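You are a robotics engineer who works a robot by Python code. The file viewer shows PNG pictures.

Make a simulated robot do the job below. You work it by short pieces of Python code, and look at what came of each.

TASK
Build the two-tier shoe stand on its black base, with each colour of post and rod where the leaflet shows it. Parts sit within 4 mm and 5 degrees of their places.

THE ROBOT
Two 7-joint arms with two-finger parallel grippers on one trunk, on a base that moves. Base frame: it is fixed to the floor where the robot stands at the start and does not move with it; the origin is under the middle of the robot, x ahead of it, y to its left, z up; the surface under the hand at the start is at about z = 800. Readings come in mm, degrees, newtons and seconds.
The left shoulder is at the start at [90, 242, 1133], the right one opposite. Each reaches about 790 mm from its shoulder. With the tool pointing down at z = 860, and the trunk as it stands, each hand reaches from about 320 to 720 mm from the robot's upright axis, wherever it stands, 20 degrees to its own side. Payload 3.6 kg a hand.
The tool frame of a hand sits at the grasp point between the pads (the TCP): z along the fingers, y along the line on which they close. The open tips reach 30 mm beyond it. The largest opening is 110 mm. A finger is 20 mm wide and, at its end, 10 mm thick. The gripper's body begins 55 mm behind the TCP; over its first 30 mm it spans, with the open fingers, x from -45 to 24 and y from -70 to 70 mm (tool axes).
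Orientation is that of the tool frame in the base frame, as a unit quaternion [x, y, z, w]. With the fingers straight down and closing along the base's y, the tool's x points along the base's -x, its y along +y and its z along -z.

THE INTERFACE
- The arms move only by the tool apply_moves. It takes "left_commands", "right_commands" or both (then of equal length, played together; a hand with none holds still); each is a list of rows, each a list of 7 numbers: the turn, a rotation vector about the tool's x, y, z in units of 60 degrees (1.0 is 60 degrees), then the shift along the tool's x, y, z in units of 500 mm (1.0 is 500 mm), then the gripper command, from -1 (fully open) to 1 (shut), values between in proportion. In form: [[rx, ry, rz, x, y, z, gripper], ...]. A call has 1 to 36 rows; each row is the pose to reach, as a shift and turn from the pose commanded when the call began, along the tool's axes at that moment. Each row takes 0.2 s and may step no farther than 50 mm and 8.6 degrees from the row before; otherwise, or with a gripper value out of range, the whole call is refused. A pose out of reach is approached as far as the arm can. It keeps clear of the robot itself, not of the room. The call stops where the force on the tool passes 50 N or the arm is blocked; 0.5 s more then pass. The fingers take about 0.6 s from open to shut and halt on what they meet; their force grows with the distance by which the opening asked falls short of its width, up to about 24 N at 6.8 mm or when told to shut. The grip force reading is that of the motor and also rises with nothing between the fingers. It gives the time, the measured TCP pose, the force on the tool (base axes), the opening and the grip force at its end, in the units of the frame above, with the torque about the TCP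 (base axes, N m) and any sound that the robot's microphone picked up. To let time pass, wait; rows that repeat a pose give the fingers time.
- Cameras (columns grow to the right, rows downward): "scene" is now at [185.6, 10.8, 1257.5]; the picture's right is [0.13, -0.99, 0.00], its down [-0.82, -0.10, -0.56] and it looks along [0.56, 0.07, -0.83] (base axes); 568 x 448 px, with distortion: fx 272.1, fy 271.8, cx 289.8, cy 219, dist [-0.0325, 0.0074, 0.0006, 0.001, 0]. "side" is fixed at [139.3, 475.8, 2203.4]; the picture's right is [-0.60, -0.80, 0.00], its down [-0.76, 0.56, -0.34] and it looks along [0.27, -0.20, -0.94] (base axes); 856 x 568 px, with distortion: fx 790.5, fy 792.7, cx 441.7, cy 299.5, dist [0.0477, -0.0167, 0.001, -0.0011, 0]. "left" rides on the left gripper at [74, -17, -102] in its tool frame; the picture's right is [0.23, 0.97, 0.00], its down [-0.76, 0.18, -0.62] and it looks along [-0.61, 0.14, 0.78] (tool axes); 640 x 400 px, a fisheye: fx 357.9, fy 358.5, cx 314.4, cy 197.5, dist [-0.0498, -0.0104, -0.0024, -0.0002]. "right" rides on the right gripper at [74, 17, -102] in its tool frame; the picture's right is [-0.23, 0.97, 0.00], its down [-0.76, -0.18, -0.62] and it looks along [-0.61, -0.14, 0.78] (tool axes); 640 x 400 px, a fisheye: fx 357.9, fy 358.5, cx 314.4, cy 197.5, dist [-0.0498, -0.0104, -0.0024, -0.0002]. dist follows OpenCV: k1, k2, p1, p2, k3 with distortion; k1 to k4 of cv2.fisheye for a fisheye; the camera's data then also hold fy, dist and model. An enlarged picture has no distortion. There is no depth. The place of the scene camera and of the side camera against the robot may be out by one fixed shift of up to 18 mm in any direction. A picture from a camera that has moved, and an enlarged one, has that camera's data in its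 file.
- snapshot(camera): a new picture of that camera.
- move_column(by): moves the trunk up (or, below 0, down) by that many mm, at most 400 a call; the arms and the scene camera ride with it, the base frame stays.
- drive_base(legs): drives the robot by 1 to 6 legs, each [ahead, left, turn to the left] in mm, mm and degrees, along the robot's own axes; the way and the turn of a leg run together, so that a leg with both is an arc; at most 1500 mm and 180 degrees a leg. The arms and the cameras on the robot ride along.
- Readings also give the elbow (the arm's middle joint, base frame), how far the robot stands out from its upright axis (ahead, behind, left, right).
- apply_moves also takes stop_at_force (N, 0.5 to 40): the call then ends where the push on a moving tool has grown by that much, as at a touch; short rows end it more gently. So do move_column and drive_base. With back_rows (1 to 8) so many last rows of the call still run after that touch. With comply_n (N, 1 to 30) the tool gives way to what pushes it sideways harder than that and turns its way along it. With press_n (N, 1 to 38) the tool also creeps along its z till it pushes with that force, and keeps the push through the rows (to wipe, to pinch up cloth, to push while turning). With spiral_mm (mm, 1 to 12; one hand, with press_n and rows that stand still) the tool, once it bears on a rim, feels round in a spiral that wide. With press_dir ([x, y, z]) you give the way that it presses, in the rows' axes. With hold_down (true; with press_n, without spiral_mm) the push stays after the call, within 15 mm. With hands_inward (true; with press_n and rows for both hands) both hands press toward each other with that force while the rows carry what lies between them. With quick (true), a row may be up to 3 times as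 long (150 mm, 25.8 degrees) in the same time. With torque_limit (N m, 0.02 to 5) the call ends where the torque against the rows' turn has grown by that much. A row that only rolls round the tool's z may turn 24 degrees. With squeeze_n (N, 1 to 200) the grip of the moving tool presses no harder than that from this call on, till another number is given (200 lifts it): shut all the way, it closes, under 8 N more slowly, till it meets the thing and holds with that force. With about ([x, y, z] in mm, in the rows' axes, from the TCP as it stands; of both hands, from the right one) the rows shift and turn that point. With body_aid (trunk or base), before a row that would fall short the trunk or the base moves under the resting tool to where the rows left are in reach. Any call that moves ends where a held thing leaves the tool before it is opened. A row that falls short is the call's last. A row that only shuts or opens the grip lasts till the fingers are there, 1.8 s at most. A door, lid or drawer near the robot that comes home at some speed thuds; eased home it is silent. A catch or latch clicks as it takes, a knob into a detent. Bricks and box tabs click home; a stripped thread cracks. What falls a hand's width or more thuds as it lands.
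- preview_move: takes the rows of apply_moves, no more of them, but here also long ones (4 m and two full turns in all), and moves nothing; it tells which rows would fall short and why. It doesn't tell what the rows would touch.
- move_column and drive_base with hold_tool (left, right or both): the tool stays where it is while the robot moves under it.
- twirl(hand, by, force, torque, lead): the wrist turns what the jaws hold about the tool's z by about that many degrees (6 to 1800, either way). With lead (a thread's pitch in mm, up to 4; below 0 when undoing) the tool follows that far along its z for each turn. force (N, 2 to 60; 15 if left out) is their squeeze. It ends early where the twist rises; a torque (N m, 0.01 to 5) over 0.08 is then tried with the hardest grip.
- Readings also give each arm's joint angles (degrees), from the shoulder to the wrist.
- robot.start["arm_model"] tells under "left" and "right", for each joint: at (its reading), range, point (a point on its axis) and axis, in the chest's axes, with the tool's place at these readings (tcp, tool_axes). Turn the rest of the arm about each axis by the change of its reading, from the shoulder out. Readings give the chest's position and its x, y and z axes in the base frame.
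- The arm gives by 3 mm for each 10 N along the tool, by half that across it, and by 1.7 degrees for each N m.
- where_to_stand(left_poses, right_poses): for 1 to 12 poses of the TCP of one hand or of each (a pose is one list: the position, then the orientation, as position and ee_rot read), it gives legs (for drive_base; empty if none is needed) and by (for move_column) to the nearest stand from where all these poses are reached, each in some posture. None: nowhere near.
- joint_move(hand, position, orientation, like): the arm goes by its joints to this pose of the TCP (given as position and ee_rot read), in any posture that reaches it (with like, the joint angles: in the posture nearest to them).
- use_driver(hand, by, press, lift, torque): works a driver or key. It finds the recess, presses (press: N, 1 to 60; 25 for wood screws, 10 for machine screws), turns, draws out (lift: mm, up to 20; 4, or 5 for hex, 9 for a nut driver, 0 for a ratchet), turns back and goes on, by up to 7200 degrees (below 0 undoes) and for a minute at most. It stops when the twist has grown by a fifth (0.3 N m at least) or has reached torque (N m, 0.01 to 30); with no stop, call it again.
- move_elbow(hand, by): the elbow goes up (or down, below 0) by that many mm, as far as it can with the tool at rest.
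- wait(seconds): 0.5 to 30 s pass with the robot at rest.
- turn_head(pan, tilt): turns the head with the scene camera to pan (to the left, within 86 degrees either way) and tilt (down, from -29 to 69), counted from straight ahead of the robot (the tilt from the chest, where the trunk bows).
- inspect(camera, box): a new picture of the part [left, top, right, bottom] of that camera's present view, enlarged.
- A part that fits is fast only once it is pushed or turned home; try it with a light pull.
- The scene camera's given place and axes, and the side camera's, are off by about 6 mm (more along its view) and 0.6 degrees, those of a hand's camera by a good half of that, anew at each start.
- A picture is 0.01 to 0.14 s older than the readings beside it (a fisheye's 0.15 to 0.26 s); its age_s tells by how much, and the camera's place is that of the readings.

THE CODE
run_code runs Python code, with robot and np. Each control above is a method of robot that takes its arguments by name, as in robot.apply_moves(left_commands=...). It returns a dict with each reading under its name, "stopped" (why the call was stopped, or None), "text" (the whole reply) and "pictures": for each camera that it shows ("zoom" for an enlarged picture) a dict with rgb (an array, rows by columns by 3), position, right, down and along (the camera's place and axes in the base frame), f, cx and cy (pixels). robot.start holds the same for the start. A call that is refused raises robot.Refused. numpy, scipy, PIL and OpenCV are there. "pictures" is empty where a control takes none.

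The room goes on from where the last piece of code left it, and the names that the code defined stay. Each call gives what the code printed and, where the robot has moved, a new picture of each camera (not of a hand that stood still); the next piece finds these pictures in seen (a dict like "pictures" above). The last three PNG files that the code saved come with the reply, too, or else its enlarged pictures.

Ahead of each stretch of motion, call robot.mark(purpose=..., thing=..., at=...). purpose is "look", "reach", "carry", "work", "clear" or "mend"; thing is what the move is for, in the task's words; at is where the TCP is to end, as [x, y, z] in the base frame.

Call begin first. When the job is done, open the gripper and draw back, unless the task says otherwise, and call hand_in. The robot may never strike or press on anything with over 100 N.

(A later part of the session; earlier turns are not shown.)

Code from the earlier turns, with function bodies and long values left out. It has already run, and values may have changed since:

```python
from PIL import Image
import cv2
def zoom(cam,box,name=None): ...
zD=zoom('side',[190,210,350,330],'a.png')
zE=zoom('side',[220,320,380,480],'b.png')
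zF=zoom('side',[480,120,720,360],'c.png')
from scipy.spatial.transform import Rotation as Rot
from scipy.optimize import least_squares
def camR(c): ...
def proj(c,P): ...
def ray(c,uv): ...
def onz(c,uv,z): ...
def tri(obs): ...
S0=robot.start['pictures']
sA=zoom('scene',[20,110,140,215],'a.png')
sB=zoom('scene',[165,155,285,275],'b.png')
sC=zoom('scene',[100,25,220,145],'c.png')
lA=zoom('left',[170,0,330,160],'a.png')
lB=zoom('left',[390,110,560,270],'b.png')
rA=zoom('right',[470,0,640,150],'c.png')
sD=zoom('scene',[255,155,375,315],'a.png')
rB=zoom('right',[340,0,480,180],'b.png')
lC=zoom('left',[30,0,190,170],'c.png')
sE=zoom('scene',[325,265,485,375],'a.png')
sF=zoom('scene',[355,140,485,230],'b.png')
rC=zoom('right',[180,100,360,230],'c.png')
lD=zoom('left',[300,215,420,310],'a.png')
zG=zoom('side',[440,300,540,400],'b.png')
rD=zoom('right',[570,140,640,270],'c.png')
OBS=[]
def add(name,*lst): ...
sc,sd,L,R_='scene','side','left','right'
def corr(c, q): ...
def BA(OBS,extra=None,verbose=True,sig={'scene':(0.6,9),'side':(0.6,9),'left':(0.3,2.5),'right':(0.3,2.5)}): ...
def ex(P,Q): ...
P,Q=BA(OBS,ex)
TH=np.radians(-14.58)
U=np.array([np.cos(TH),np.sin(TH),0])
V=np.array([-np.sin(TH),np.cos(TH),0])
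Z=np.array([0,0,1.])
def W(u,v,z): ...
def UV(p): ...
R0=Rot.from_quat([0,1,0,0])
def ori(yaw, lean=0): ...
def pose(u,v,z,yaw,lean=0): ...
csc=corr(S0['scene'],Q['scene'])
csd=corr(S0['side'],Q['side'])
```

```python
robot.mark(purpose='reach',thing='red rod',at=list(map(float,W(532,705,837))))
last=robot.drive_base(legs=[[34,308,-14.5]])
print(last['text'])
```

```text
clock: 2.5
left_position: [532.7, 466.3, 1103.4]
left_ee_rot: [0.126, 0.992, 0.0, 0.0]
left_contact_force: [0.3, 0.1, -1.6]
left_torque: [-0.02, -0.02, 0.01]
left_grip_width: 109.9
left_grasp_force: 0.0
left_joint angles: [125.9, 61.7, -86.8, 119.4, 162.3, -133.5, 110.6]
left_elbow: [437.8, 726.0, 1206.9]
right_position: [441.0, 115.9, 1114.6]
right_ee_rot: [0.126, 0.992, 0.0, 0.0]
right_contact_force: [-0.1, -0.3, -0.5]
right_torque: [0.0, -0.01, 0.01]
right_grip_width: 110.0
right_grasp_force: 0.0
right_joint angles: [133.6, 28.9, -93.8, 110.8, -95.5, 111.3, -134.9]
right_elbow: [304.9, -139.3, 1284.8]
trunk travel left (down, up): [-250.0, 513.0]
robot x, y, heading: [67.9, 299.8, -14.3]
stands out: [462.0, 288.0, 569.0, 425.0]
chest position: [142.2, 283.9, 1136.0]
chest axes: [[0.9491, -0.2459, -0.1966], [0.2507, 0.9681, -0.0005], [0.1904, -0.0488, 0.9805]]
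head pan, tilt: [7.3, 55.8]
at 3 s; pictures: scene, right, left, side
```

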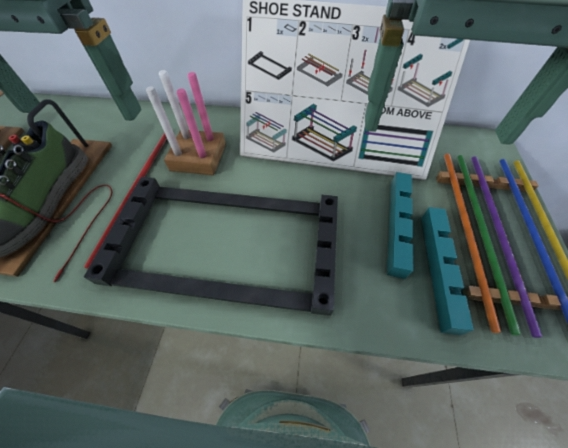

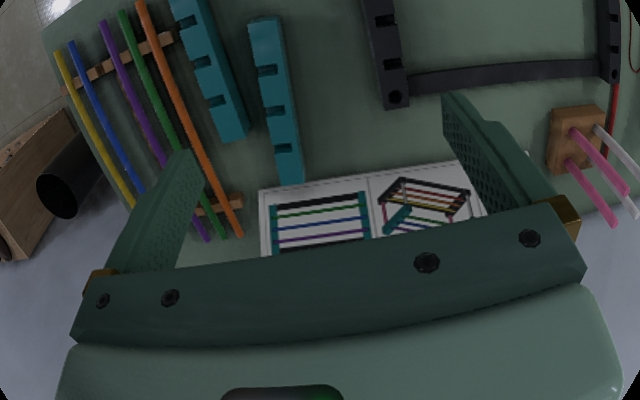

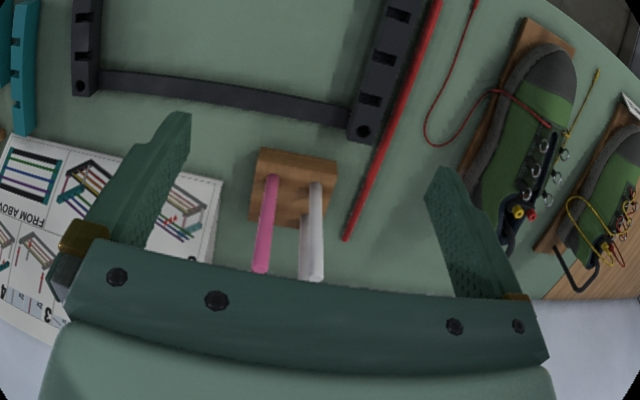

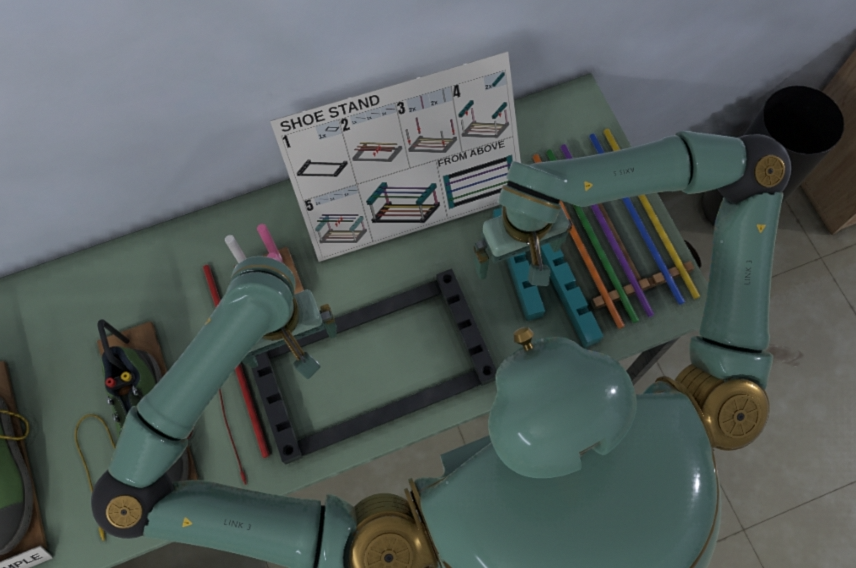

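```python
S1=dict(seen)
for k,v in S1.items(): print(k,np.round(v['position'],2),np.round(v['along'],4).tolist())
def bright(p,g=0.55): 
    return (255*(p['rgb']/255.)**g).astype(np.uint8)
def zoomb(cam,box,name,g=0.6):
    p=zoom(cam,box); Image.fromarray(bright(p,g)).save(name); return p
l1A=zoomb('left',[320,0,470,150],'a.png')
l1B=zoomb('left',[235,140,385,290],'b.png',0.8)
s1A=zoomb('scene',[70,170,190,290],'c.png')
```

```text
scene [ 255.   264.5 1257.5] [0.5564, -0.0713, -0.8279]
right [ 372.7  151.4 1217.9] [0.5498, -0.2894, -0.7836]
left [ 457.4  467.7 1204.7] [0.6233, -0.0142, -0.7819]
side [ 139.3  475.8 2203.4] [0.272, -0.2018, -0.9409]
at 3 s; pictures: a.png, b.png, c.png
```

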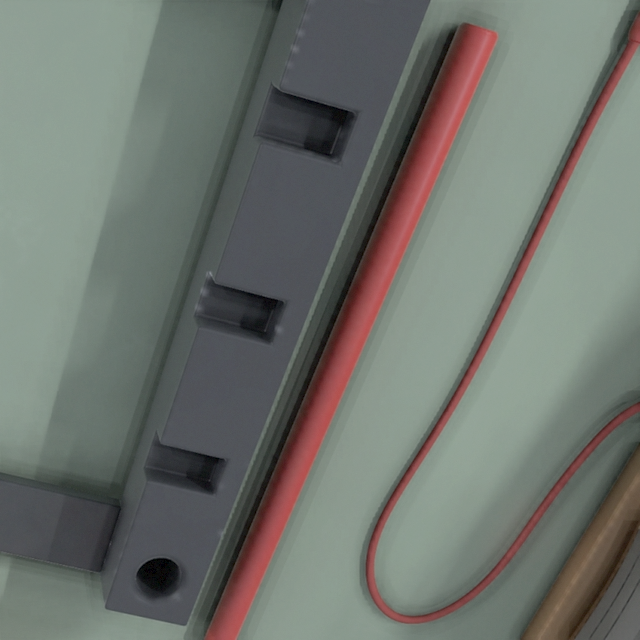

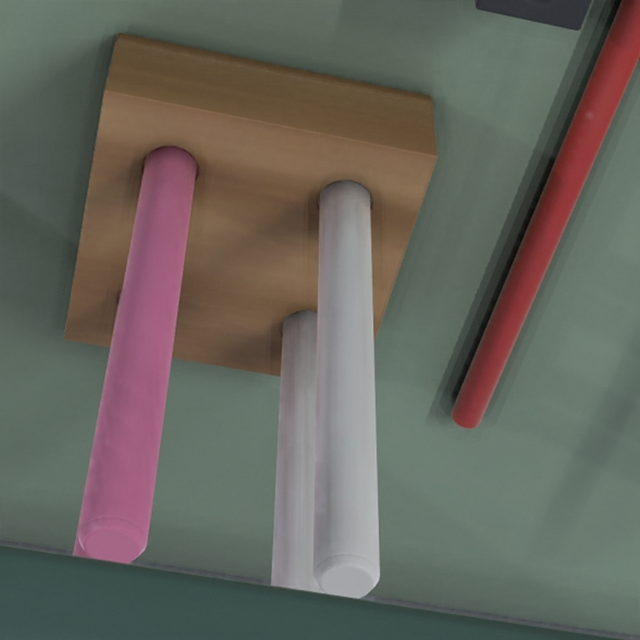

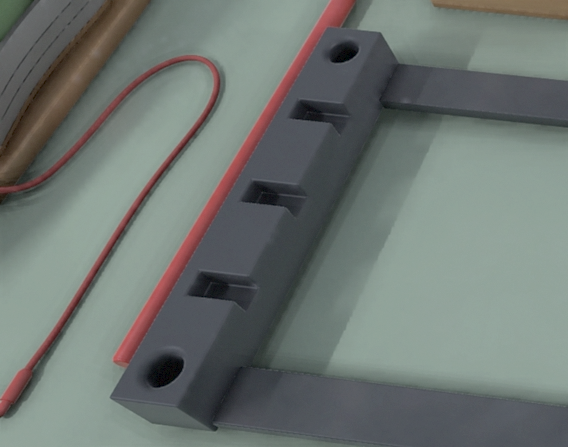

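```python
s1B=zoomb('scene',[265,190,390,320],'a.png')
r1A=zoomb('right',[330,0,450,120],'b.png')
z1A=zoomb('side',[410,262,530,392],'c.png')
```

```text
at 3 s; pictures: a.png, b.png, c.png
```

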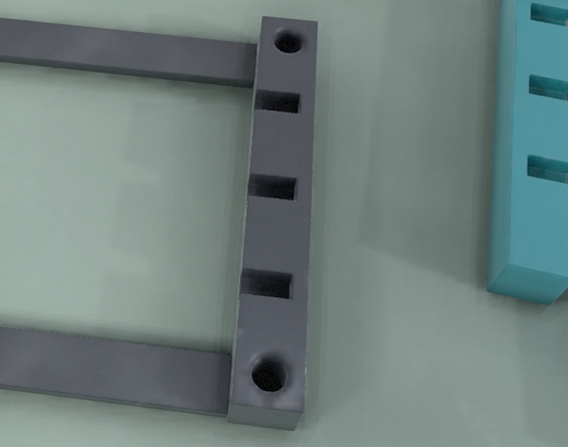

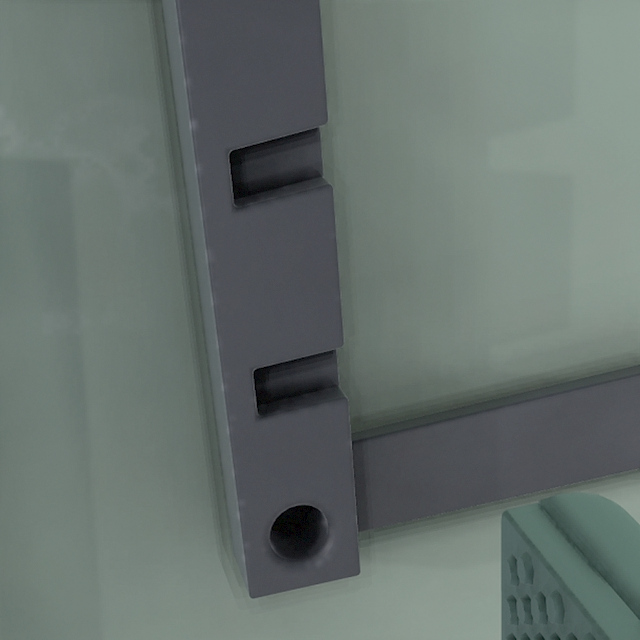

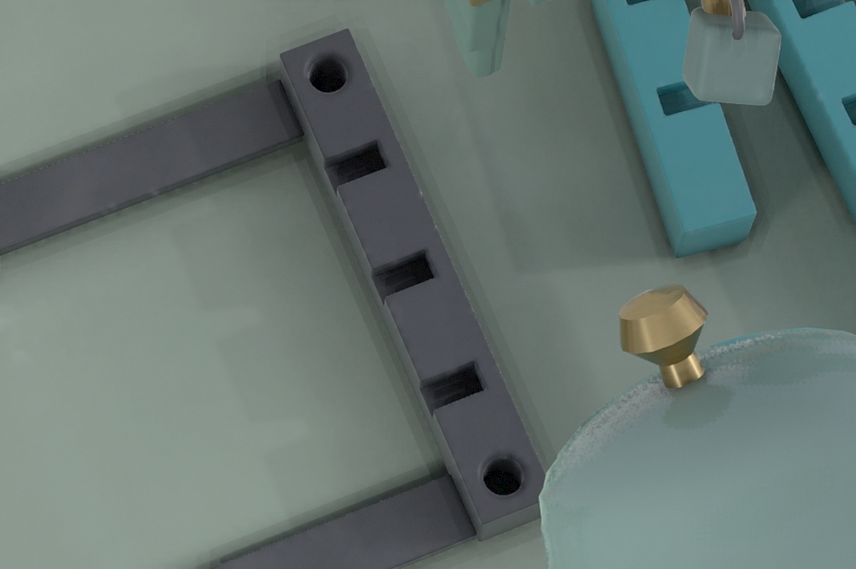

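```python
s1C=zoomb('scene',[125,62,245,182],'a.png',0.8)
s1D=zoomb('scene',[370,165,520,345],'b.png',0.8)
r1B=zoomb('right',[160,0,350,190],'c.png',0.8)
```

```text
at 3 s; pictures: a.png, b.png, c.png
```

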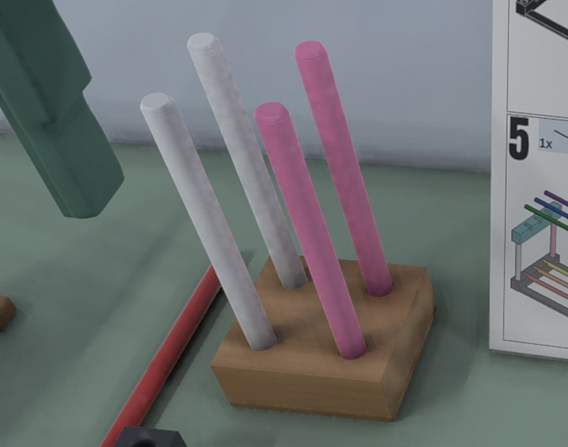

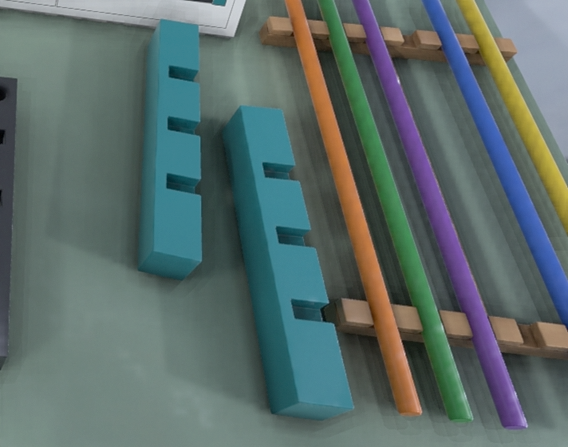

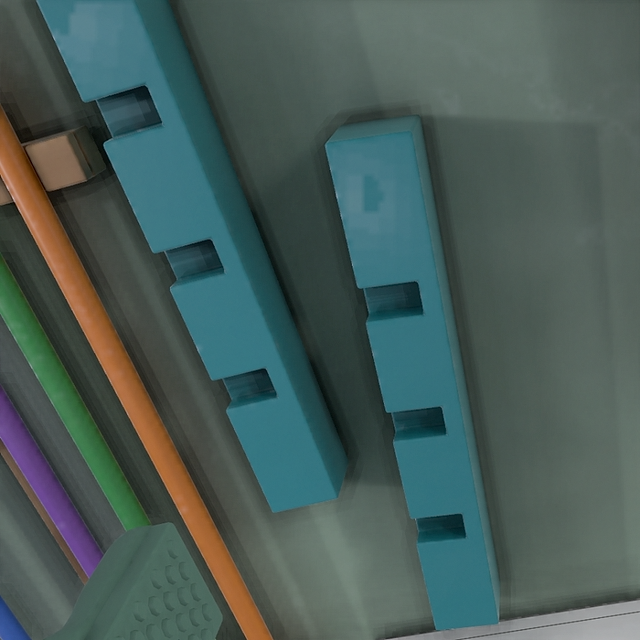

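```python
def addv(key,c,**kw):
    for n,uv in kw.items(): OBS.append((n,key,c,uv))
addv('left',l1A,hBL=(158,577),cBLi=(106,608),cBLo=(186,624),red_n=(479,31),L1a=(358,111),L1b=(339,162),L2a=(287,300),L2b=(271,342),L3a=(228,458),L3b=(215,493))
addv('left',l1B,H_nr=(105,91),H_nr_b=(118,35),H_nl=(438,156),H_nl_b=(431,96),H_fr=(65,337),pinknear=(111,543),whitenear=(347,578),red_f=(466,418))
addv('scene1',s1A,hFL=(165,370),hBL=(343,52),cFLo=(111,398),cBLo=(327,28),cBLi=(381,32),L1a=(187,295),L1b=(199,271),L2a=(241,201),L2b=(253,180),L3a=(289,118),L3b=(298,100))
addv('scene1',s1B,hBR=(288,41),hFR=(268,374),cBRi=(262,16),cBRo=(318,21),cFRi=(229,404),cFRo=(304,411),R3b=(301,93),R3a=(300,115),R2b=(298,177),R2a=(296,201),R1b=(293,272),R1a=(291,299))
addv('right',r1A,hBR=(299,534),cBRo=(250,598),cBRi=(359,573),R2a=(228,150),R2b=(234,208),R3a=(252,368),R3b=(258,417))
addv('side',z1A,hBR=(327,74),hFR=(503,476),cBRi=(280,53),cBRo=(349,29),R3b=(377,141),R3a=(386,167),R2b=(425,250),R2a=(435,278),R1b=(473,361),R1a=(484,391))
addv('side',zD,whitenear=(281,275))
addv('left',lA,R1a=(300,157),R1b=(284,198),R2a=(246,315),R2b=(234,350),R3a=(199,450),R3b=(190,480))
addv('scene1',s1C,whitenear=(155,101),whitefar=(202,40),pinknear=(271,110),pinkfar=(310,48),H_nl=(211,364),H_nr=(383,381),H_fr=(428,267),H_nl_b=(231,404),H_nr_b=(394,420))
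addv('scene1',s1D,A_fl=(160,19),A_fr=(198,24),A_nl=(153,252),A_nr=(202,260),B_fl=(240,106),B_fr=(283,109),B_nl=(299,402),B_nr=(354,408),or_n=(410,413),gr_n=(460,418),pu_n=(515,425))
addv('right',r1B,A_nr=(326,142),A_nl=(411,131),A_fr=(435,630),A_fl=(497,624),B_fr=(274,512),B_fl=(339,499))
SIG={'scene':(0.6,9),'side':(0.6,9),'left':(0.3,2.5),'right':(0.3,2.5)}
P,Q=BA(OBS,ex,verbose=False)
for k in Q: print(k,np.round(Q[k],2).tolist())
def report(P,Q,names=None):
    for n in sorted(P):
        if names and not any(n.startswith(a) for a in names): continue
        rs=[f'{o[1]}:{np.linalg.norm(np.cross(P[n]-corr(o[2],Q[o[1]])["position"],ray(corr(o[2],Q[o[1]]),o[3]))):.1f}' for o in OBS if o[0]==n]
        print(n,UV(P[n]),' '.join(rs))
report(P,Q)
```

```text
left [-0.21, 0.22, -0.52, 0.7, -2.15, -4.09]
right [0.13, 0.04, 0.21, 2.91, 7.68, 3.96]
scene [-0.24, 0.06, -0.49, -12.29, 1.45, 9.96]
scene1 [-0.14, -0.03, -0.45, -13.46, 5.79, 8.64]
side [0.02, -0.15, -0.48, -7.33, 6.83, -2.48]
A_fl [601.4 165.1 835.9] scene:0.0 right:0.3 left:0.8 side:0.6 scene1:0.9 right:0.5
A_fr [598.5 134.  836.1] scene:0.3 right:0.2 left:0.4 side:0.4 scene1:0.9 right:0.9
A_nl [383.5 187.5 834.9] scene:2.3 right:0.5 left:1.6 scene1:1.1 right:0.6
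A_nl_b [383.4 187.7 802.3] scene:1.5 left:1.0 side:0.2
A_nr [380.1 156.9 836.2] scene:0.4 right:0.4 left:0.4 side:0.5 scene1:0.3 right:0.6
A_nr_b [379.9 156.5 804.4] scene:0.8 right:0.4 left:0.8 side:0.6
B_fl [516.4 111.6 835.8] scene:0.3 right:0.3 left:1.2 side:1.0 scene1:0.8 right:1.0
B_fr [516.4  80.5 836.7] scene:0.3 right:0.1 left:0.6 side:0.3 scene1:0.4 right:1.0
B_nl [296.3 110.4 835.3] scene:1.2 side:2.7 scene1:0.4
B_nr [296.7  79.5 836.6] scene:0.4 side:0.4 scene1:0.4
H_fr [673.2 555.5 835.1] scene:0.8 right:0.3 side:0.4 left:0.7 scene1:0.4
H_nl [569.7 658.8 834.9] left:0.2 right:0.5 side:0.2 left:0.5 scene1:0.4
H_nl_b [569.5 658.6 801.6] scene:0.7 left:0.2 right:0.0 side:0.2 left:0.2 scene1:0.3
H_nr [569.9 554.  835.8] scene:0.7 left:0.5 right:0.2 side:1.3 left:1.4 scene1:0.6
H_nr_b [570.4 555.2 802. ] scene:0.5 left:0.2 right:0.2 side:0.1 left:0.4 scene1:0.3
L1a [347.5 677.1 835.6] left:0.1 scene1:0.1
L1b [360.1 677.3 836.3] left:0.3 scene1:0.3
L2a [399.5 677.4 836. ] left:0.2 scene1:0.2
L2b [412.3 677.6 835.9] left:0.0 scene1:0.0
L3a [451.6 678.1 835.7] left:0.3 scene1:0.3
L3b [463.8 678.3 836.2] left:0.2 scene1:0.2
R1a [350.8 291.1 835.4] scene1:0.6 side:0.4 left:0.2
R1b [363.4 291.  837.9] scene1:0.4 side:0.3 left:0.2
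R2a [403.8 291.  833.3] scene1:0.5 right:0.3 side:0.5 left:0.3
R2b [416.1 290.9 835.5] scene1:0.6 right:0.4 side:0.3 left:0.7
R3a [456.4 291.3 832.9] scene1:0.4 right:0.6 side:0.7 left:0.7
R3b [467.9 291.5 836. ] scene1:0.3 right:0.5 side:0.3 left:0.4
bl_f [686.2 -85.2 824. ] scene:0.2 right:0.2 left:0.3 side:0.4
bl_n [308.2 -92.7 810.8] scene:0.3 side:0.3
cBLi [515.6 654.9 835.9] scene:0.4 side:0.4 left:0.7 left:0.5 scene1:0.2
cBLo [515.3 686.2 835.8] scene:0.4 side:0.4 left:0.1 scene1:0.5
cBRi [519.1 315.4 835.4] scene:0.4 left:0.5 scene1:0.4 right:0.6 side:0.8
cBRo [519.2 283.8 835.8] scene1:0.4 right:0.3 side:0.1
cFLo [295.9 683.8 835.4] scene:0.1 left:0.4 side:0.5 scene1:0.0
cFRi [299.1 314.  835.4] scene:0.5 side:0.6 left:0.3 scene1:1.1
cFRo [299.9 282.2 835.3] scene:0.2 side:0.1 scene1:0.3
gr_f [684.3   9.3 824.2] scene:0.3 right:0.4 left:0.5 side:0.1
gr_n [305.3   5.5 818.3] scene:0.3 side:0.6 scene1:0.3
hBL [500.5 670.5 835. ] scene:0.6 left:0.6 right:1.6 side:0.4 left:0.8 scene1:0.6
hBR [503.3 299.9 835.5] scene:0.1 left:0.7 right:0.7 scene:0.7 scene1:0.4 right:0.8 side:0.3
hFL [311.9 668.8 834.7] scene:0.9 left:0.2 side:0.7 scene1:0.6
hFR [314.5 298.3 835.4] scene:0.7 left:0.4 right:0.3 side:0.1 scene1:0.6 side:0.3
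or_f [684.1  38.6 824.1] scene:0.3 right:0.5 left:0.3 side:0.6
or_n [304.4  34.9 818.8] scene:0.1 side:0.4 scene1:0.5
pinkfar [650.1 579.5 984.6] scene:0.5 right:0.8 side:0.3 scene1:0.4
pinknear [594.  579.2 984.8] scene:0.2 side:0.1 left:0.2 scene1:0.3
pu_f [684.5 -21.7 824.3] scene:0.3 right:0.7 left:0.5 side:0.3
pu_n [305.2 -25.9 819. ] scene:0.3 side:0.3 scene1:0.1
red_f [705.5 711.6 806.3] right:0.6 side:0.3 left:0.4
red_n [321.7 710.3 811.9] left:0.8 side:2.0 left:1.1
whitefar [649.8 636.2 985.1] scene:0.4 side:0.4 scene1:0.1
whitenear [593.4 635.8 984.9] left:0.5 side:0.5 scene1:0.4
ye_f [ 686.2 -116.   824.3] scene:0.2 right:0.1 side:0.3
ye_n [ 305.8 -122.   816.8] scene:0.2 side:0.2
at 3 s; pictures: none, as the robot has not moved
```

```python
def toolT(r,h):
    return np.array(r[h+'_position'],float),Rot.from_quat(r[h+'_ee_rot'])
print(last['left_position'],last['left_ee_rot'],last['right_ee_rot'])
def draw(p,pts,col=(255,255,0),g=0.7,lines=None,scale=1):
    im=bright(p,g).copy()
    if len(pts):
      for q in proj(p,pts):
        if np.all(np.abs(q)<5000): cv2.circle(im,(int(round(q[0]*16)),int(round(q[1]*16))),40,col,1,cv2.LINE_AA,4)
    for l in (lines or []):
        q=proj(p,l)
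        if np.all(np.abs(q)<20000): cv2.polylines(im,[np.round(q*16).astype(np.int32)],False,col,1,cv2.LINE_AA,4)
    return im
FZ={}
ims=[]
for h,boxes in (('left',[[140,95,230,185],[400,150,490,240]]),('right',[[140,135,230,225],[420,80,510,170]])):
    p,R=toolT(last,h); row=[]
    for i,b in enumerate(boxes):
        z=zoom(h,b); FZ[h,i]=z
        pts=[p+R.apply([x,y,zz]) for x in(-10,10) for y in(-55,55) for zz in(30,20)]
        row.append(draw(z,pts))
    Image.fromarray(np.hstack(row)).save(h+'.png')
```

```text
[532.7, 466.3, 1103.4] [0.126, 0.992, 0.0, 0.0] [0.126, 0.992, 0.0, 0.0]
at 3 s; pictures: left.png, right.png
```

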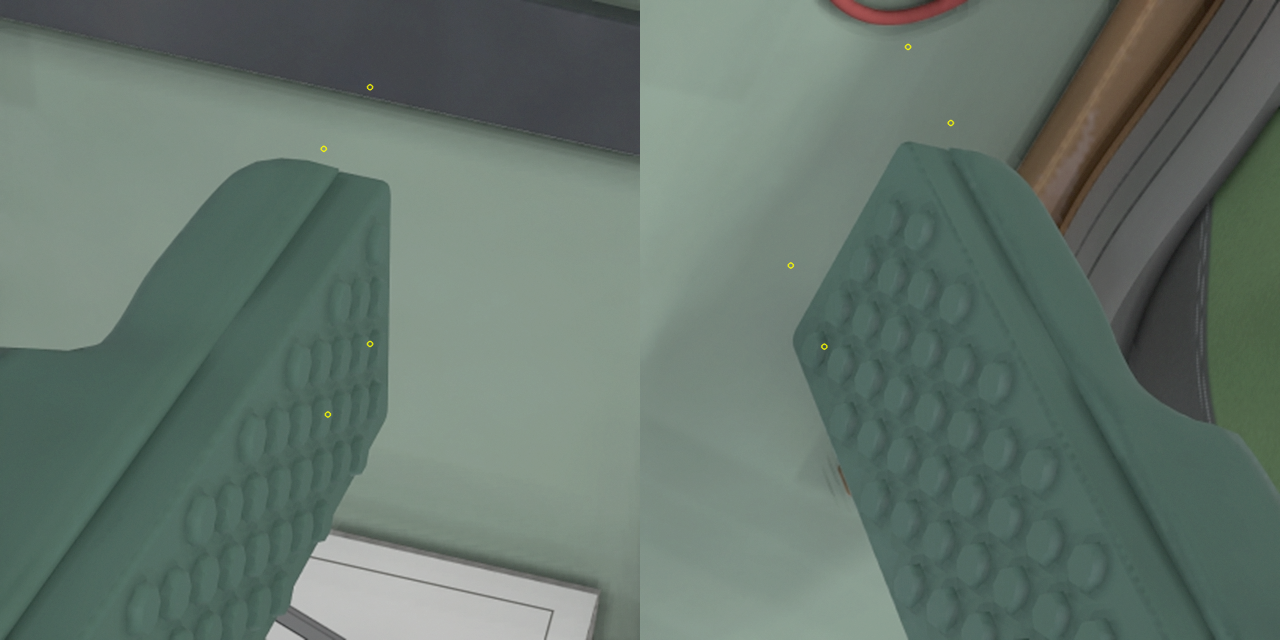

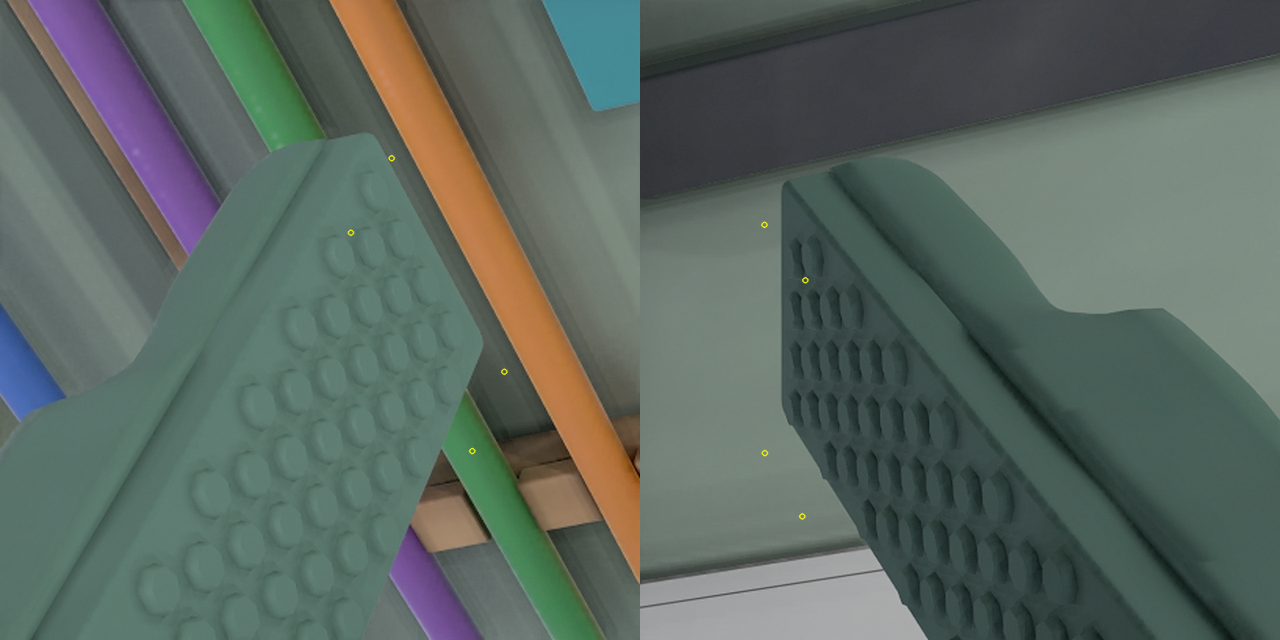

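```python
def orthon(M):
    u,s,vt=np.linalg.svd(np.array(M,float)); return u@vt
MOUNT={'left':(np.array([74,-17,-102.]),orthon([[0.2277,0.9737,0],[-0.7615,0.178,-0.623],[-0.6067,0.142,0.782]])),
       'right':(np.array([74,17,-102.]),orthon([[-0.2277,0.9737,0],[-0.7615,-0.178,-0.623],[-0.6067,-0.142,0.782]]))}
def intool(h,z):
    d=dict(z); d['position']=MOUNT[h][0]; d['right'],d['down'],d['along']=MOUNT[h][1]; return d
FOBS=[('left',FZ['left',0],(390,181),(1,-55)),('left',FZ['left',0],(388,413),(-1,-55)),('left',FZ['left',1],(266,140),(1,55)),('left',FZ['left',1],(152,340),(-1,55)),
      ('right',FZ['right',0],(372,131),(1,-55)),('right',FZ['right',0],(484,342),(-1,-55)),('right',FZ['right',1],(142,182),(1,55)),('right',FZ['right',1],(142,412),(-1,55))]
FR=[(h,camR(z)@ray(z,uv),s) for h,z,uv,s in FOBS]
from scipy.sparse import lil_matrix
def vkey(o): return (o[1],)+tuple(np.round(o[2]['position'],1))
def BA2(OBS,extra=None,P_init=None):
    names=sorted({o[0] for o in OBS}); keys=sorted({o[1] for o in OBS}); views=sorted({vkey(o) for o in OBS if o[1] in('left','right')})
    P0=[P_init[n] if P_init and n in P_init else tri([(o[2],o[3]) for o in OBS if o[0]==n])[0] for n in names]
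    nk,nv=len(keys),len(views)
    x0=np.r_[np.zeros(6*nk+6*nv),9.7,30,0,np.ravel(P0)]
    D=np.array([camR(o[2])@ray(o[2],o[3]) for o in OBS]); RC=np.array([camR(o[2]) for o in OBS]); C=np.array([o[2]['position'] for o in OBS],float)
    ik=np.array([keys.index(o[1]) for o in OBS]); iv=np.array([views.index(vkey(o)) if vkey(o) in views else nv for o in OBS]); ip=np.array([names.index(o[0]) for o in OBS])
    sg=np.array([[SIG[k.rstrip('0123456789')][0]]*3+[SIG[k.rstrip('0123456789')][1]]*3 for k in keys])
    def un(x):
        return x[:6*nk].reshape(-1,6),np.r_[x[6*nk:6*nk+6*nv].reshape(-1,6),np.zeros((1,6))],x[6*(nk+nv):6*(nk+nv)+3],x[6*(nk+nv)+3:].reshape(-1,3)
    def f(x):
        q,w,fg,Pp=un(x); qq=q[ik]+w[iv]
        X=np.einsum('nij,nj->ni',RC,Pp[ip]-C)-qq[:,3:]
        X=Rot.from_rotvec(-np.radians(qq[:,:3])).apply(X)
        r=[(np.cross(X,D)/0.5).ravel(),(q/sg).ravel(),(w[:-1]/np.array([.08,.08,.08,.6,.6,.6])).ravel(),(fg-[9.7,30,0])/[0.5,0.7,0.3]]
        for h,d,s in FR:
            qh=q[keys.index(h)]; X=MOUNT[h][1]@(np.array([s[0]*fg[0],s[1]+np.sign(s[1])*fg[2],fg[1]])-MOUNT[h][0])-qh[3:]
            r.append(np.cross(Rot.from_rotvec(-np.radians(qh[:3])).apply(X),d)/0.3)
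        if extra: r.append(np.array(extra(dict(zip(names,Pp)),None)))
        return np.concatenate(r)
    s=least_squares(f,x0,loss='soft_l1',f_scale=2.0)
    q,w,fg,Pp=un(s.x)
    print('cost',round(s.cost,1),'finger',np.round(fg,2).tolist())
    for k,a in zip(keys,q): print(k,np.round(a,2).tolist())
    for k,a in zip(views,w): print('  view',k[0],np.round(a,2).tolist())
    return dict(zip(names,Pp)),dict(zip(keys,q)),dict(zip(views,w))
SIG={'scene':(0.6,9),'side':(0.6,9),'left':(0.35,3.5),'right':(0.35,3.5)}
P,Q,QV=BA2(OBS,ex,P)
report(P,Q)
```

```text
cost 144.8 finger [9.57, 29.72, 0.04]
left [-0.09, -0.16, -0.32, -0.69, -5.69, -1.76]
right [0.07, -0.2, 0.36, 0.43, 1.96, 2.65]
scene [-0.29, 0.31, -0.28, -12.71, 6.43, 10.72]
scene1 [-0.18, 0.28, -0.25, -12.85, 9.7, 10.66]
side [0.07, 0.17, -0.22, -10.91, 10.31, 4.29]
  view left [-0.02, 0.08, -0.02, 1.04, -0.78, -0.88]
  view left [0.03, -0.06, 0.04, -0.35, 0.17, -0.4]
  view right [0.04, 0.01, 0.04, 0.3, -0.08, 1.41]
  view right [-0.09, -0.02, 0.02, -0.16, 1.29, 0.25]
A_fl [597.6 160.8 833. ] scene:0.1 right:0.3 left:2.0 side:0.3 scene1:0.9 right:1.4
A_fr [594.5 129.8 833.3] scene:0.2 right:0.3 left:1.4 side:0.5 scene1:0.9 right:2.0
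A_nl [380.  184.4 831.7] scene:2.1 right:0.6 left:3.3 scene1:0.8 right:2.2
A_nl_b [380.  184.6 799.4] scene:1.5 left:2.5 side:0.2
A_nr [376.4 153.9 833.3] scene:0.5 right:0.9 left:1.2 side:0.4 scene1:0.5 right:2.6
A_nr_b [376.3 153.4 801.6] scene:0.8 right:0.4 left:2.2 side:0.5
B_fl [512.4 107.9 833. ] scene:0.4 right:0.1 left:1.8 side:0.9 scene1:0.7 right:1.4
B_fr [512.2  76.8 834. ] scene:0.3 right:0.5 left:1.8 side:0.4 scene1:0.3 right:2.1
B_nl [292.8 107.9 832.3] scene:1.1 side:2.8 scene1:0.4
B_nr [292.9  77.2 833.9] scene:0.4 side:0.3 scene1:0.4
H_fr [670.5 549.6 832.1] scene:0.7 right:1.0 side:0.2 left:1.3 scene1:0.2
H_nl [568.  653.2 831.6] left:2.4 right:1.0 side:0.1 left:1.2 scene1:0.4
H_nl_b [567.9 652.9 798.5] scene:0.6 left:1.9 right:0.7 side:0.2 left:0.7 scene1:0.4
H_nr [567.7 548.8 832.6] scene:0.7 left:1.6 right:0.8 side:1.3 left:2.0 scene1:0.4
H_nr_b [568.2 549.8 799. ] scene:0.5 left:1.8 right:0.4 side:0.1 left:0.8 scene1:0.2
L1a [346.8 673.2 831.9] left:0.6 scene1:0.2
L1b [359.5 673.3 832.6] left:0.4 scene1:0.2
L2a [398.7 673.1 832.4] left:0.7 scene1:0.3
L2b [411.5 673.2 832.3] left:0.6 scene1:0.1
L3a [450.6 673.3 832.3] left:0.8 scene1:0.3
L3b [462.7 673.5 832.8] left:0.5 scene1:0.2
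R1a [348.1 288.2 832.6] scene1:0.6 side:0.3 left:1.6
R1b [360.6 288.  835.1] scene1:0.4 side:0.2 left:1.4
R2a [400.3 288.  831.9] scene1:0.5 right:2.1 side:0.4 left:1.7
R2b [412.6 287.8 834. ] scene1:0.5 right:1.9 side:0.2 left:1.3
R3a [452.8 287.9 831.1] scene1:0.5 right:2.5 side:0.7 left:2.2
R3b [464.4 288.1 834. ] scene1:0.2 right:2.0 side:0.1 left:1.4
bl_f [680.5 -89.3 821.7] scene:0.3 right:0.9 left:1.0 side:0.5
bl_n [303.6 -95.1 807.8] scene:0.3 side:0.3
cBLi [514.1 649.7 832.7] scene:0.4 side:0.4 left:2.2 left:1.1 scene1:0.2
cBLo [514.  680.9 832.6] scene:0.3 side:0.4 left:0.6 scene1:0.5
cBRi [516.1 311.6 832.4] scene:0.3 left:1.2 scene1:0.3 right:2.2 side:0.9
cBRo [515.6 280.1 833.8] scene1:0.2 right:1.9 side:0.2
cFLo [295.5 679.9 832.1] scene:0.1 left:2.5 side:0.4 scene1:0.0
cFRi [296.7 311.2 832.1] scene:0.4 side:0.7 left:1.5 scene1:1.1
cFRo [297.3 279.5 832. ] scene:0.2 side:0.1 scene1:0.3
gr_f [679.1   4.9 821.6] scene:0.3 right:1.1 left:0.9 side:0.2
gr_n [301.    3.2 815.9] scene:0.4 side:0.7 scene1:0.3
hBL [499.2 665.4 831.6] scene:0.6 left:2.6 right:1.4 side:0.4 left:0.8 scene1:0.6
hBR [500.4 296.1 832.3] scene:0.1 left:1.2 right:0.8 scene:0.7 scene1:0.3 right:2.1 side:0.2
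hFL [311.4 664.9 831.3] scene:0.7 left:2.3 side:0.6 scene1:0.5
hFR [312.  295.5 832.1] scene:0.6 left:1.3 right:1.1 side:0.2 scene1:0.7 side:0.4
or_f [679.2  34.1 821.5] scene:0.3 right:1.2 left:0.9 side:0.6
or_n [300.3  32.6 816.3] scene:0.1 side:0.4 scene1:0.5
pinkfar [648.  574.3 980.8] scene:0.6 right:1.5 side:0.2 scene1:0.4
pinknear [592.1 574.3 981.1] scene:0.2 side:0.2 left:0.7 scene1:0.2
pu_f [679.2 -26.  821.8] scene:0.3 right:1.4 left:0.7 side:0.4
pu_n [300.7 -28.1 816.7] scene:0.3 side:0.4 scene1:0.1
red_f [703.5 704.6 803.3] right:1.0 side:0.3 left:0.8
red_n [321.3 706.1 808.6] left:2.6 side:2.0 left:0.5
whitefar [647.9 630.8 981.3] scene:0.3 side:0.3 scene1:0.1
whitenear [591.7 630.7 981.1] left:0.8 side:0.4 scene1:0.4
ye_f [ 680.2 -120.   822.2] scene:0.2 right:0.8 side:0.4
ye_n [ 301.  -124.4  813.8] scene:0.2 side:0.2
at 3 s; pictures: none, as the robot has not moved
```

```python
def Rof(s): return Rot.from_euler('z',np.degrees(TH)+s[3],degrees=True)*R0*Rot.from_euler('YX',[s[4],s[5]],degrees=True)
def state_of(r,h,near=0):
    p,R=toolT(r,h); e=(R0.inv()*Rot.from_euler('z',-np.degrees(TH),degrees=True)*R).as_euler('ZYX',degrees=True)
    yaw=-e[0]; yaw+=360*np.round((near-yaw)/360)
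    return np.r_[UV(p),yaw,e[1],e[2]]
CMD={h:np.r_[state_of(last,h),110.] for h in('left','right')}
for h in CMD: CMD[h][4:6]=0
print(CMD)
def dense(s0,wps):
    pts=[np.array(s0,float)]; rad=[0]
    for w in wps:
        s=pts[-1].copy()
        for i,k in enumerate(['u','v','z','yaw','lean','roll','w']):
            if k in w: s[i]=w[k]
            if 'd'+k in w: s[i]+=w['d'+k]
        pts.append(s); rad.append(w.get('r',30))
    out=[pts[0]]
    ln=lambda a,b:max(np.linalg.norm(a[:3]-b[:3]),np.linalg.norm(a[3:6]-b[3:6])*3,1e-6)
    for i in range(1,len(pts)):
        if i==len(pts)-1:
            a=out[-1]; out+= [a+(pts[i]-a)*t for t in np.linspace(0,1,30)[1:]]
        else:
            A=pts[i]+(pts[i-1]-pts[i])*min(rad[i]/ln(pts[i],pts[i-1]),0.5); B=pts[i]+(pts[i+1]-pts[i])*min(rad[i]/ln(pts[i],pts[i+1]),0.5)
            a=out[-1]; out+=[a+(A-a)*t for t in np.linspace(0,1,20)[1:]]
            out+=[(1-t)**2*A+2*t*(1-t)*pts[i]+t*t*B for t in np.linspace(0,1,20)[1:]]
    return np.array(out)
def timed(D,step=42,astep=7.8,N=None):
    d=np.diff(D,axis=0); c=np.maximum.reduce([np.linalg.norm(d[:,:3],axis=1)/step,np.linalg.norm(d[:,3:6],axis=1)/astep,np.abs(d[:,6])/40,np.full(len(d),1e-9)])
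    s=np.r_[0,np.cumsum(c)]; Lg=s[-1]
    def prof(n): return np.minimum(np.minimum((np.arange(n)+0.9)/2.4,(n-np.arange(n)-0.35)/2.6),1)
    n=1
    while prof(n).sum()<Lg: n+=1
    if N: n=max(n,N)
    t=np.cumsum(prof(n)); t=t/t[-1]*Lg
    return np.array([np.interp(t,s,D[:,i]) for i in range(7)]).T
def rows_of(s0,S):
    Ra=Rof(s0); pa=W(*s0[:3]); rows=[]; prev=np.zeros(3)
    for s in S:
        rv=(Ra.inv()*Rof(s)).as_rotvec(); a=np.linalg.norm(rv)
        if a>1e-6:
            alt=rv-2*np.pi*rv/a
            if np.linalg.norm(alt-prev)<np.linalg.norm(rv-prev): rv=alt
        prev=rv
        rows.append([float(x) for x in np.r_[np.degrees(rv)/60,Ra.inv().apply(W(*s[:3])-pa)/500,np.clip(1-2*s[6]/110,-1,1)]])
    return rows
def plan(step=42,astep=7.8,hold=0,N=None,**hw):
    Ds={h:dense(CMD[h],w) for h,w in hw.items()}
    n=max(len(timed(D,step,astep,N)) for D in Ds.values())
    Ss={h:timed(D,step,astep,n) for h,D in Ds.items()}
    if hold: Ss={h:np.r_[S,np.tile(S[-1],(hold,1))] for h,S in Ss.items()}
    return Ss
def prev(Ss):
    r=robot.preview_move(**{h+'_commands':rows_of(CMD[h],S) for h,S in Ss.items()}); print({h:len(S) for h,S in Ss.items()},r['text']); return r
LOG=[]
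def show(r,hs):
    for h in hs:
        m=state_of(r,h,CMD[h][3])
        print(h,'meas',m,'cmd',CMD[h],'w',r[h+'_grip_width'],'gf',r[h+'_grasp_force'],'F',UV(r[h+'_contact_force']),'T',np.round(UV(r[h+'_torque']),2).tolist(),'q',r[h+'_joint angles'])
    known=('clock','left_','right_','trunk','robot x','stands','chest','head')
    print('t',r['clock'],'stopped',r['stopped'],[l for l in r['text'].split('\n') if not l.startswith(known)])
def run(Ss,**kw):
    global last
    r=robot.apply_moves(**{h+'_commands':rows_of(CMD[h],S) for h,S in Ss.items()},**kw); last=r
    for h,S in Ss.items():
        if r['stopped'] or 'press_n' in kw or 'comply_n' in kw: CMD[h]=np.r_[state_of(r,h,S[-1][3]),S[-1][6]]
        else: CMD[h]=S[-1].copy()
    LOG.append((r['clock'],{h:(CMD[h].copy(),state_of(r,h,CMD[h][3])) for h in Ss}))
    show(r,Ss.keys()); return r
def mark(p,t,uvz): robot.mark(purpose=p,thing=t,at=[round(float(x),1) for x in W(*uvz[:3])])
# cylinder outline fitting
def cc(c,key):
    q=Q[key].copy()
    if key in('left','right'):
        k=(key,)+tuple(np.round(c['position'],1))
        if k in QV: q=q+QV[k]
    return corr(c,q)
HUE={'red':(0,9),'orange':(11,6),'yellow':(26,7),'green':(68,12),'blue':(112,8),'purple':(137,9),'pink':(165,10),'teal':(94,7)}
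def cmask(c,col,smin=None):
    hsv=cv2.cvtColor(cv2.GaussianBlur(c['rgb'],(3,3),0),cv2.COLOR_RGB2HSV).astype(int); h0,dh=HUE[col]
    d=np.abs((hsv[...,0]-h0+90)%180-90)
    smin=smin or {'green':125,'orange':165,'pink':70,'red':130,'teal':120}.get(col,110)
    return ((d<=dh)&(hsv[...,1]>smin)&(hsv[...,2]>30)).astype(np.uint8)
def circ(p,ax,r,n=40):
    ax=ax/np.linalg.norm(ax); a=np.cross(ax,[0.3,0.2,0.93]); a/=np.linalg.norm(a); b=np.cross(ax,a); t=np.linspace(0,2*np.pi,n)
    return p+r*(np.outer(np.cos(t),a)+np.outer(np.sin(t),b))
def cylsd(c,pts,A,B,r):
    # signed distance (mm) from pixel rays to a cylinder's outline (pinhole views)
    q=np.r_[proj(c,circ(A,B-A,r)),proj(c,circ(B,B-A,r))]
    from scipy.spatial import ConvexHull
    E=ConvexHull(q).equations
    dist=np.linalg.norm((A+B)/2-c['position'])
    return (pts@E[:,:2].T+E[:,2]).max(1)*dist/c['f']
def cont(c,col,smin=None):
    m=cmask(c,col,smin); m=cv2.morphologyEx(m,cv2.MORPH_OPEN,np.ones((3,3),np.uint8))
    m2=cv2.resize(m,None,fx=4,fy=4,interpolation=cv2.INTER_NEAREST)
    cs=cv2.findContours(m2,cv2.RETR_EXTERNAL,cv2.CHAIN_APPROX_NONE)[0]
    cs=[k[:,0]/4-0.375 for k in cs if len(k)>150]
    if not cs: return np.zeros((0,2))
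    p=np.concatenate(cs)[::6]; H,Wd=m.shape
    return p[(p[:,0]>2)&(p[:,1]>2)&(p[:,0]<Wd-3)&(p[:,1]<H-3)]
def fitrod(col,views,A,B,r=6,gate=4,zfix=None,Lfix=None,rfix=False):
    A=W(*A);B=W(*B); vs=[]
    for c in views:
        p=cont(c,col)
        if len(p): p=p[np.abs(cylsd(c,p,A,B,r))<gate]
        if len(p): vs.append((c,p))
    x0=np.r_[A,B,r]
    def f(x):
        rr=[cylsd(c,p,x[:3],x[3:6],x[6])/0.5 for c,p in vs]; rr.append((x-x0)/(np.r_[[10]*6,0.01 if rfix else 3]))
        if zfix is not None: rr.append(np.array([x[2]-zfix,x[5]-zfix])*20)
        if Lfix: rr.append([(np.linalg.norm(x[:3]-x[3:6])-Lfix)*5])
        return np.concatenate(rr)
    s=least_squares(f,x0,loss='soft_l1',diff_step=None,x_scale=1.0); x=s.x
    print(col,'A',UV(x[:3]),'B',UV(x[3:6]),'mid',UV((x[:3]+x[3:6])/2),'L %.1f r %.2f'%(np.linalg.norm(x[:3]-x[3:6]),x[6]),'res',[round(float(np.median(np.abs(cylsd(c,p,x[:3],x[3:6],x[6])))),2) for c,p in vs])
    return UV(x[:3]),UV(x[3:6]),x[6]
red=fitrod('red',[cc(l1A,'left'),cc(l1B,'left'),cc(zE,'side'),cc(zD,'side'),cc(s1A,'scene1'),cc(s1C,'scene1'),cc(lB,'left'),cc(rD,'right')],(322,705.5,806),(703,704.5,806))
RODS={}
for col,v0,v1 in [('orange',33,34),('green',3.5,5),('purple',-27.5,-26),('blue',-91,-89),('yellow',-121.5,-120)]:
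    RODS[col]=fitrod(col,[cc(sE,'scene'),cc(sF,'scene'),cc(rC,'right'),cc(lC,'left'),cc(zF,'side'),cc(s1D,'scene1'),cc(r1B,'right')],(301,v0,820),(680,v1,820))
```

```text
{'left': array([ 398.2,  585.4, 1103.4,    0.1,    0. ,    0. ,  110. ]), 'right': array([ 397.6,  223.2, 1114.6,    0.1,    0. ,    0. ,  110. ])}
red A [321.3 707.7 802.7] B [703.  704.4 804.5] mid [512.1 706.  803.6] L 381.8 r 5.30 res [0.24, 0.56, 0.42, 0.64, 0.29, 0.52, 0.81, 1.2]
orange A [300.4  34.1 819.2] B [680.3  33.5 819. ] mid [490.4  33.8 819.1] L 379.9 r 5.26 res [0.43, 0.32, 0.37, 0.77, 0.59, 1.09, 0.3]
green A [300.    4.2 819.1] B [680.7   4.2 819.6] mid [490.4   4.2 819.4] L 380.7 r 5.05 res [0.23, 0.36, 0.21, 0.67, 0.47, 1.52, 0.41]
purple A [300.1 -27.  819.6] B [680.2 -26.5 820. ] mid [490.1 -26.8 819.8] L 380.2 r 5.36 res [0.26, 0.23, 0.25, 0.61, 0.4, 2.06, 0.59]
blue A [300.9 -91.6 816. ] B [682.6 -89.8 818.4] mid [491.8 -90.7 817.2] L 381.7 r 5.87 res [0.35, 0.27, 0.18, 4.68, 0.29, 0.33, 0.64]
yellow A [ 300.  -122.8  817.3] B [ 683.6 -121.6  816.9] mid [ 491.8 -122.2  817.1] L 383.5 r 5.62 res [0.27, 0.53, 0.24, 0.31, 0.48]
at 3 s; pictures: none, as the robot has not moved
```

```python
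Ss=plan(left=[dict(u=480,v=705.5,z=975,yaw=0,w=60,r=60),dict(u=531,z=872,w=32)])
r=prev(Ss)
```

```text
{'left': 10} every row is in reach
at 3 s; pictures: scene, side
```

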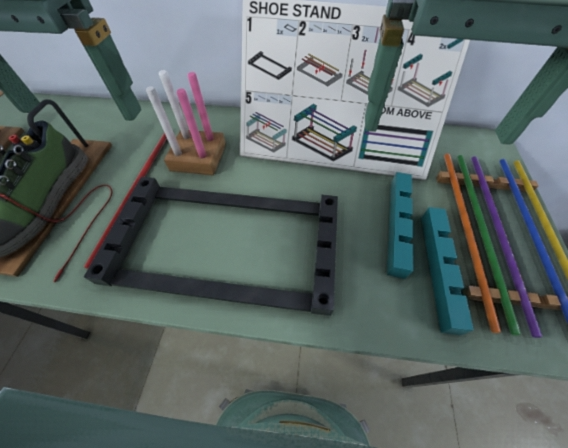

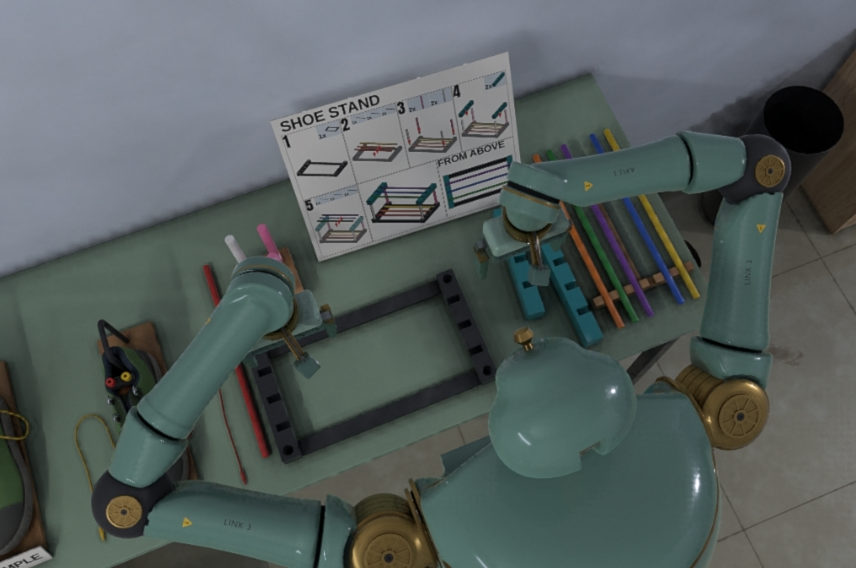

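```python
mark('reach','red rod',(531,705.5,832))
r=run(Ss)
```

```text
left meas [530.4 705.4 874.    0.1   0.1   0. ] cmd [531.  705.5 872.    0.    0.    0.   32. ] w 32.3 gf 0.0 F [-0.2 -0.3 -0.1] T [0.01, 0.0, -0.05] q [85.3, 59.9, -79.7, 86.5, 115.0, -103.9, 58.8]
t 5.8 stopped None ["left joints allow a turn about the tool's z of: [240.0, -120.0]"]
at 6 s; pictures: scene, left, side
```

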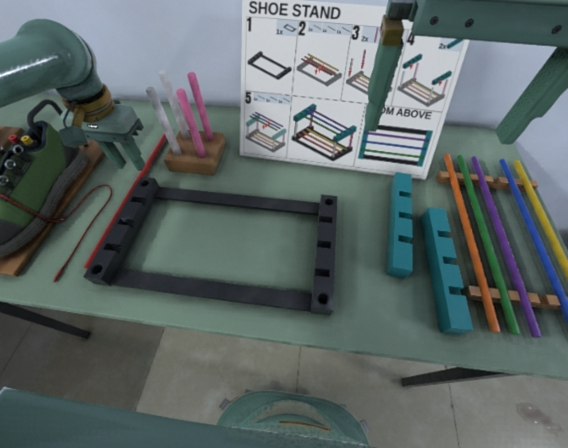

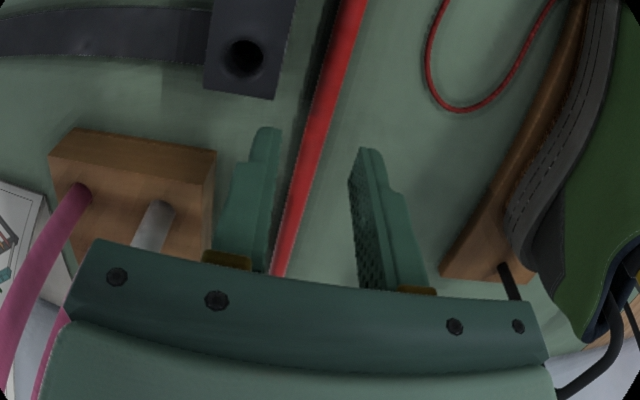

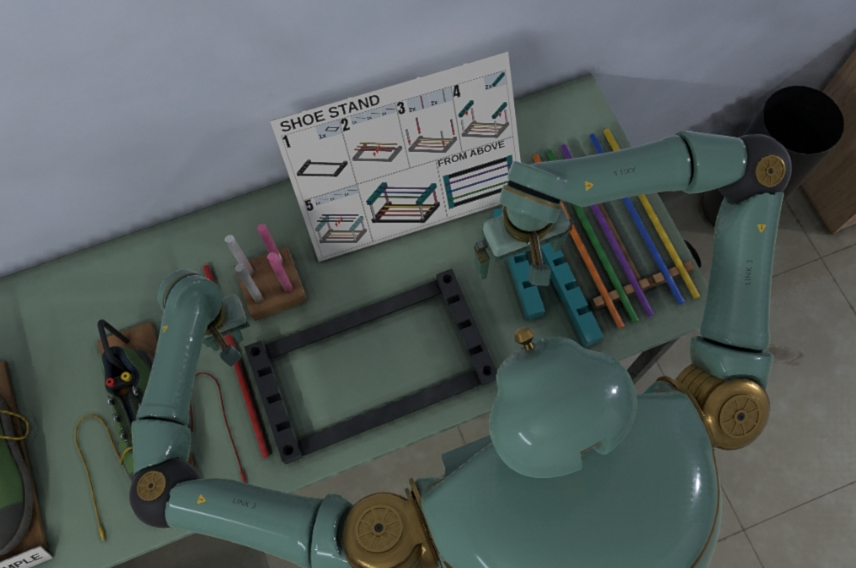

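```python
def camtcp(h,c):
    # TCP pose implied by the camera's given pose
    Rt=camR(c).T@MOUNT[h][1]; p=np.array(c['position'])-Rt@MOUNT[h][0]
    return p,Rot.from_matrix(orthon(Rt))
def camstate(h,c):
    p,R=camtcp(h,c); return state_of({h+'_position':p,h+'_ee_rot':R.as_quat()},h,CMD[h][3])
print(camstate('left',seen['left']),camstate('left',S1['left']),camstate('right',S1['right']))
l2A=zoom('left',[180,0,400,220]); l2B=zoom('left',[30,100,240,260])
def rodlines(A,B,r,c):
    A=W(*A);B=W(*B); n=np.cross(B-A,A-c['position']); n/=np.linalg.norm(n); t=np.linspace(0,1,20)[:,None]
    return [A+(B-A)*t+n*r,A+(B-A)*t-n*r,circ(A,B-A,r),circ(B,B-A,r)]
c=cc(l2A,'left'); p,R=camtcp('left',l2A)
fp=[p+R.apply([x,y,29.7]) for x in(-9.6,9.6) for y in(-16.1,16.1)]
Image.fromarray(draw(c,[P['hBL'],P['cBLi'],P['cBLo']]+fp,lines=rodlines(red[0],red[1],5.5,c))).save('a.png')
c=cc(l2B,'left')
Image.fromarray(draw(c,[P[n] for n in P if n[:2]=='H_'])).save('b.png')
```

```text
[530.  705.2 873.2  -0.    0.2   0.2] [ 398.9  584.9 1102.7    0.1   -0.     0. ] [ 396.3  223.4 1115.7    0.1    0.2    0.1]
at 6 s; pictures: a.png, b.png
```

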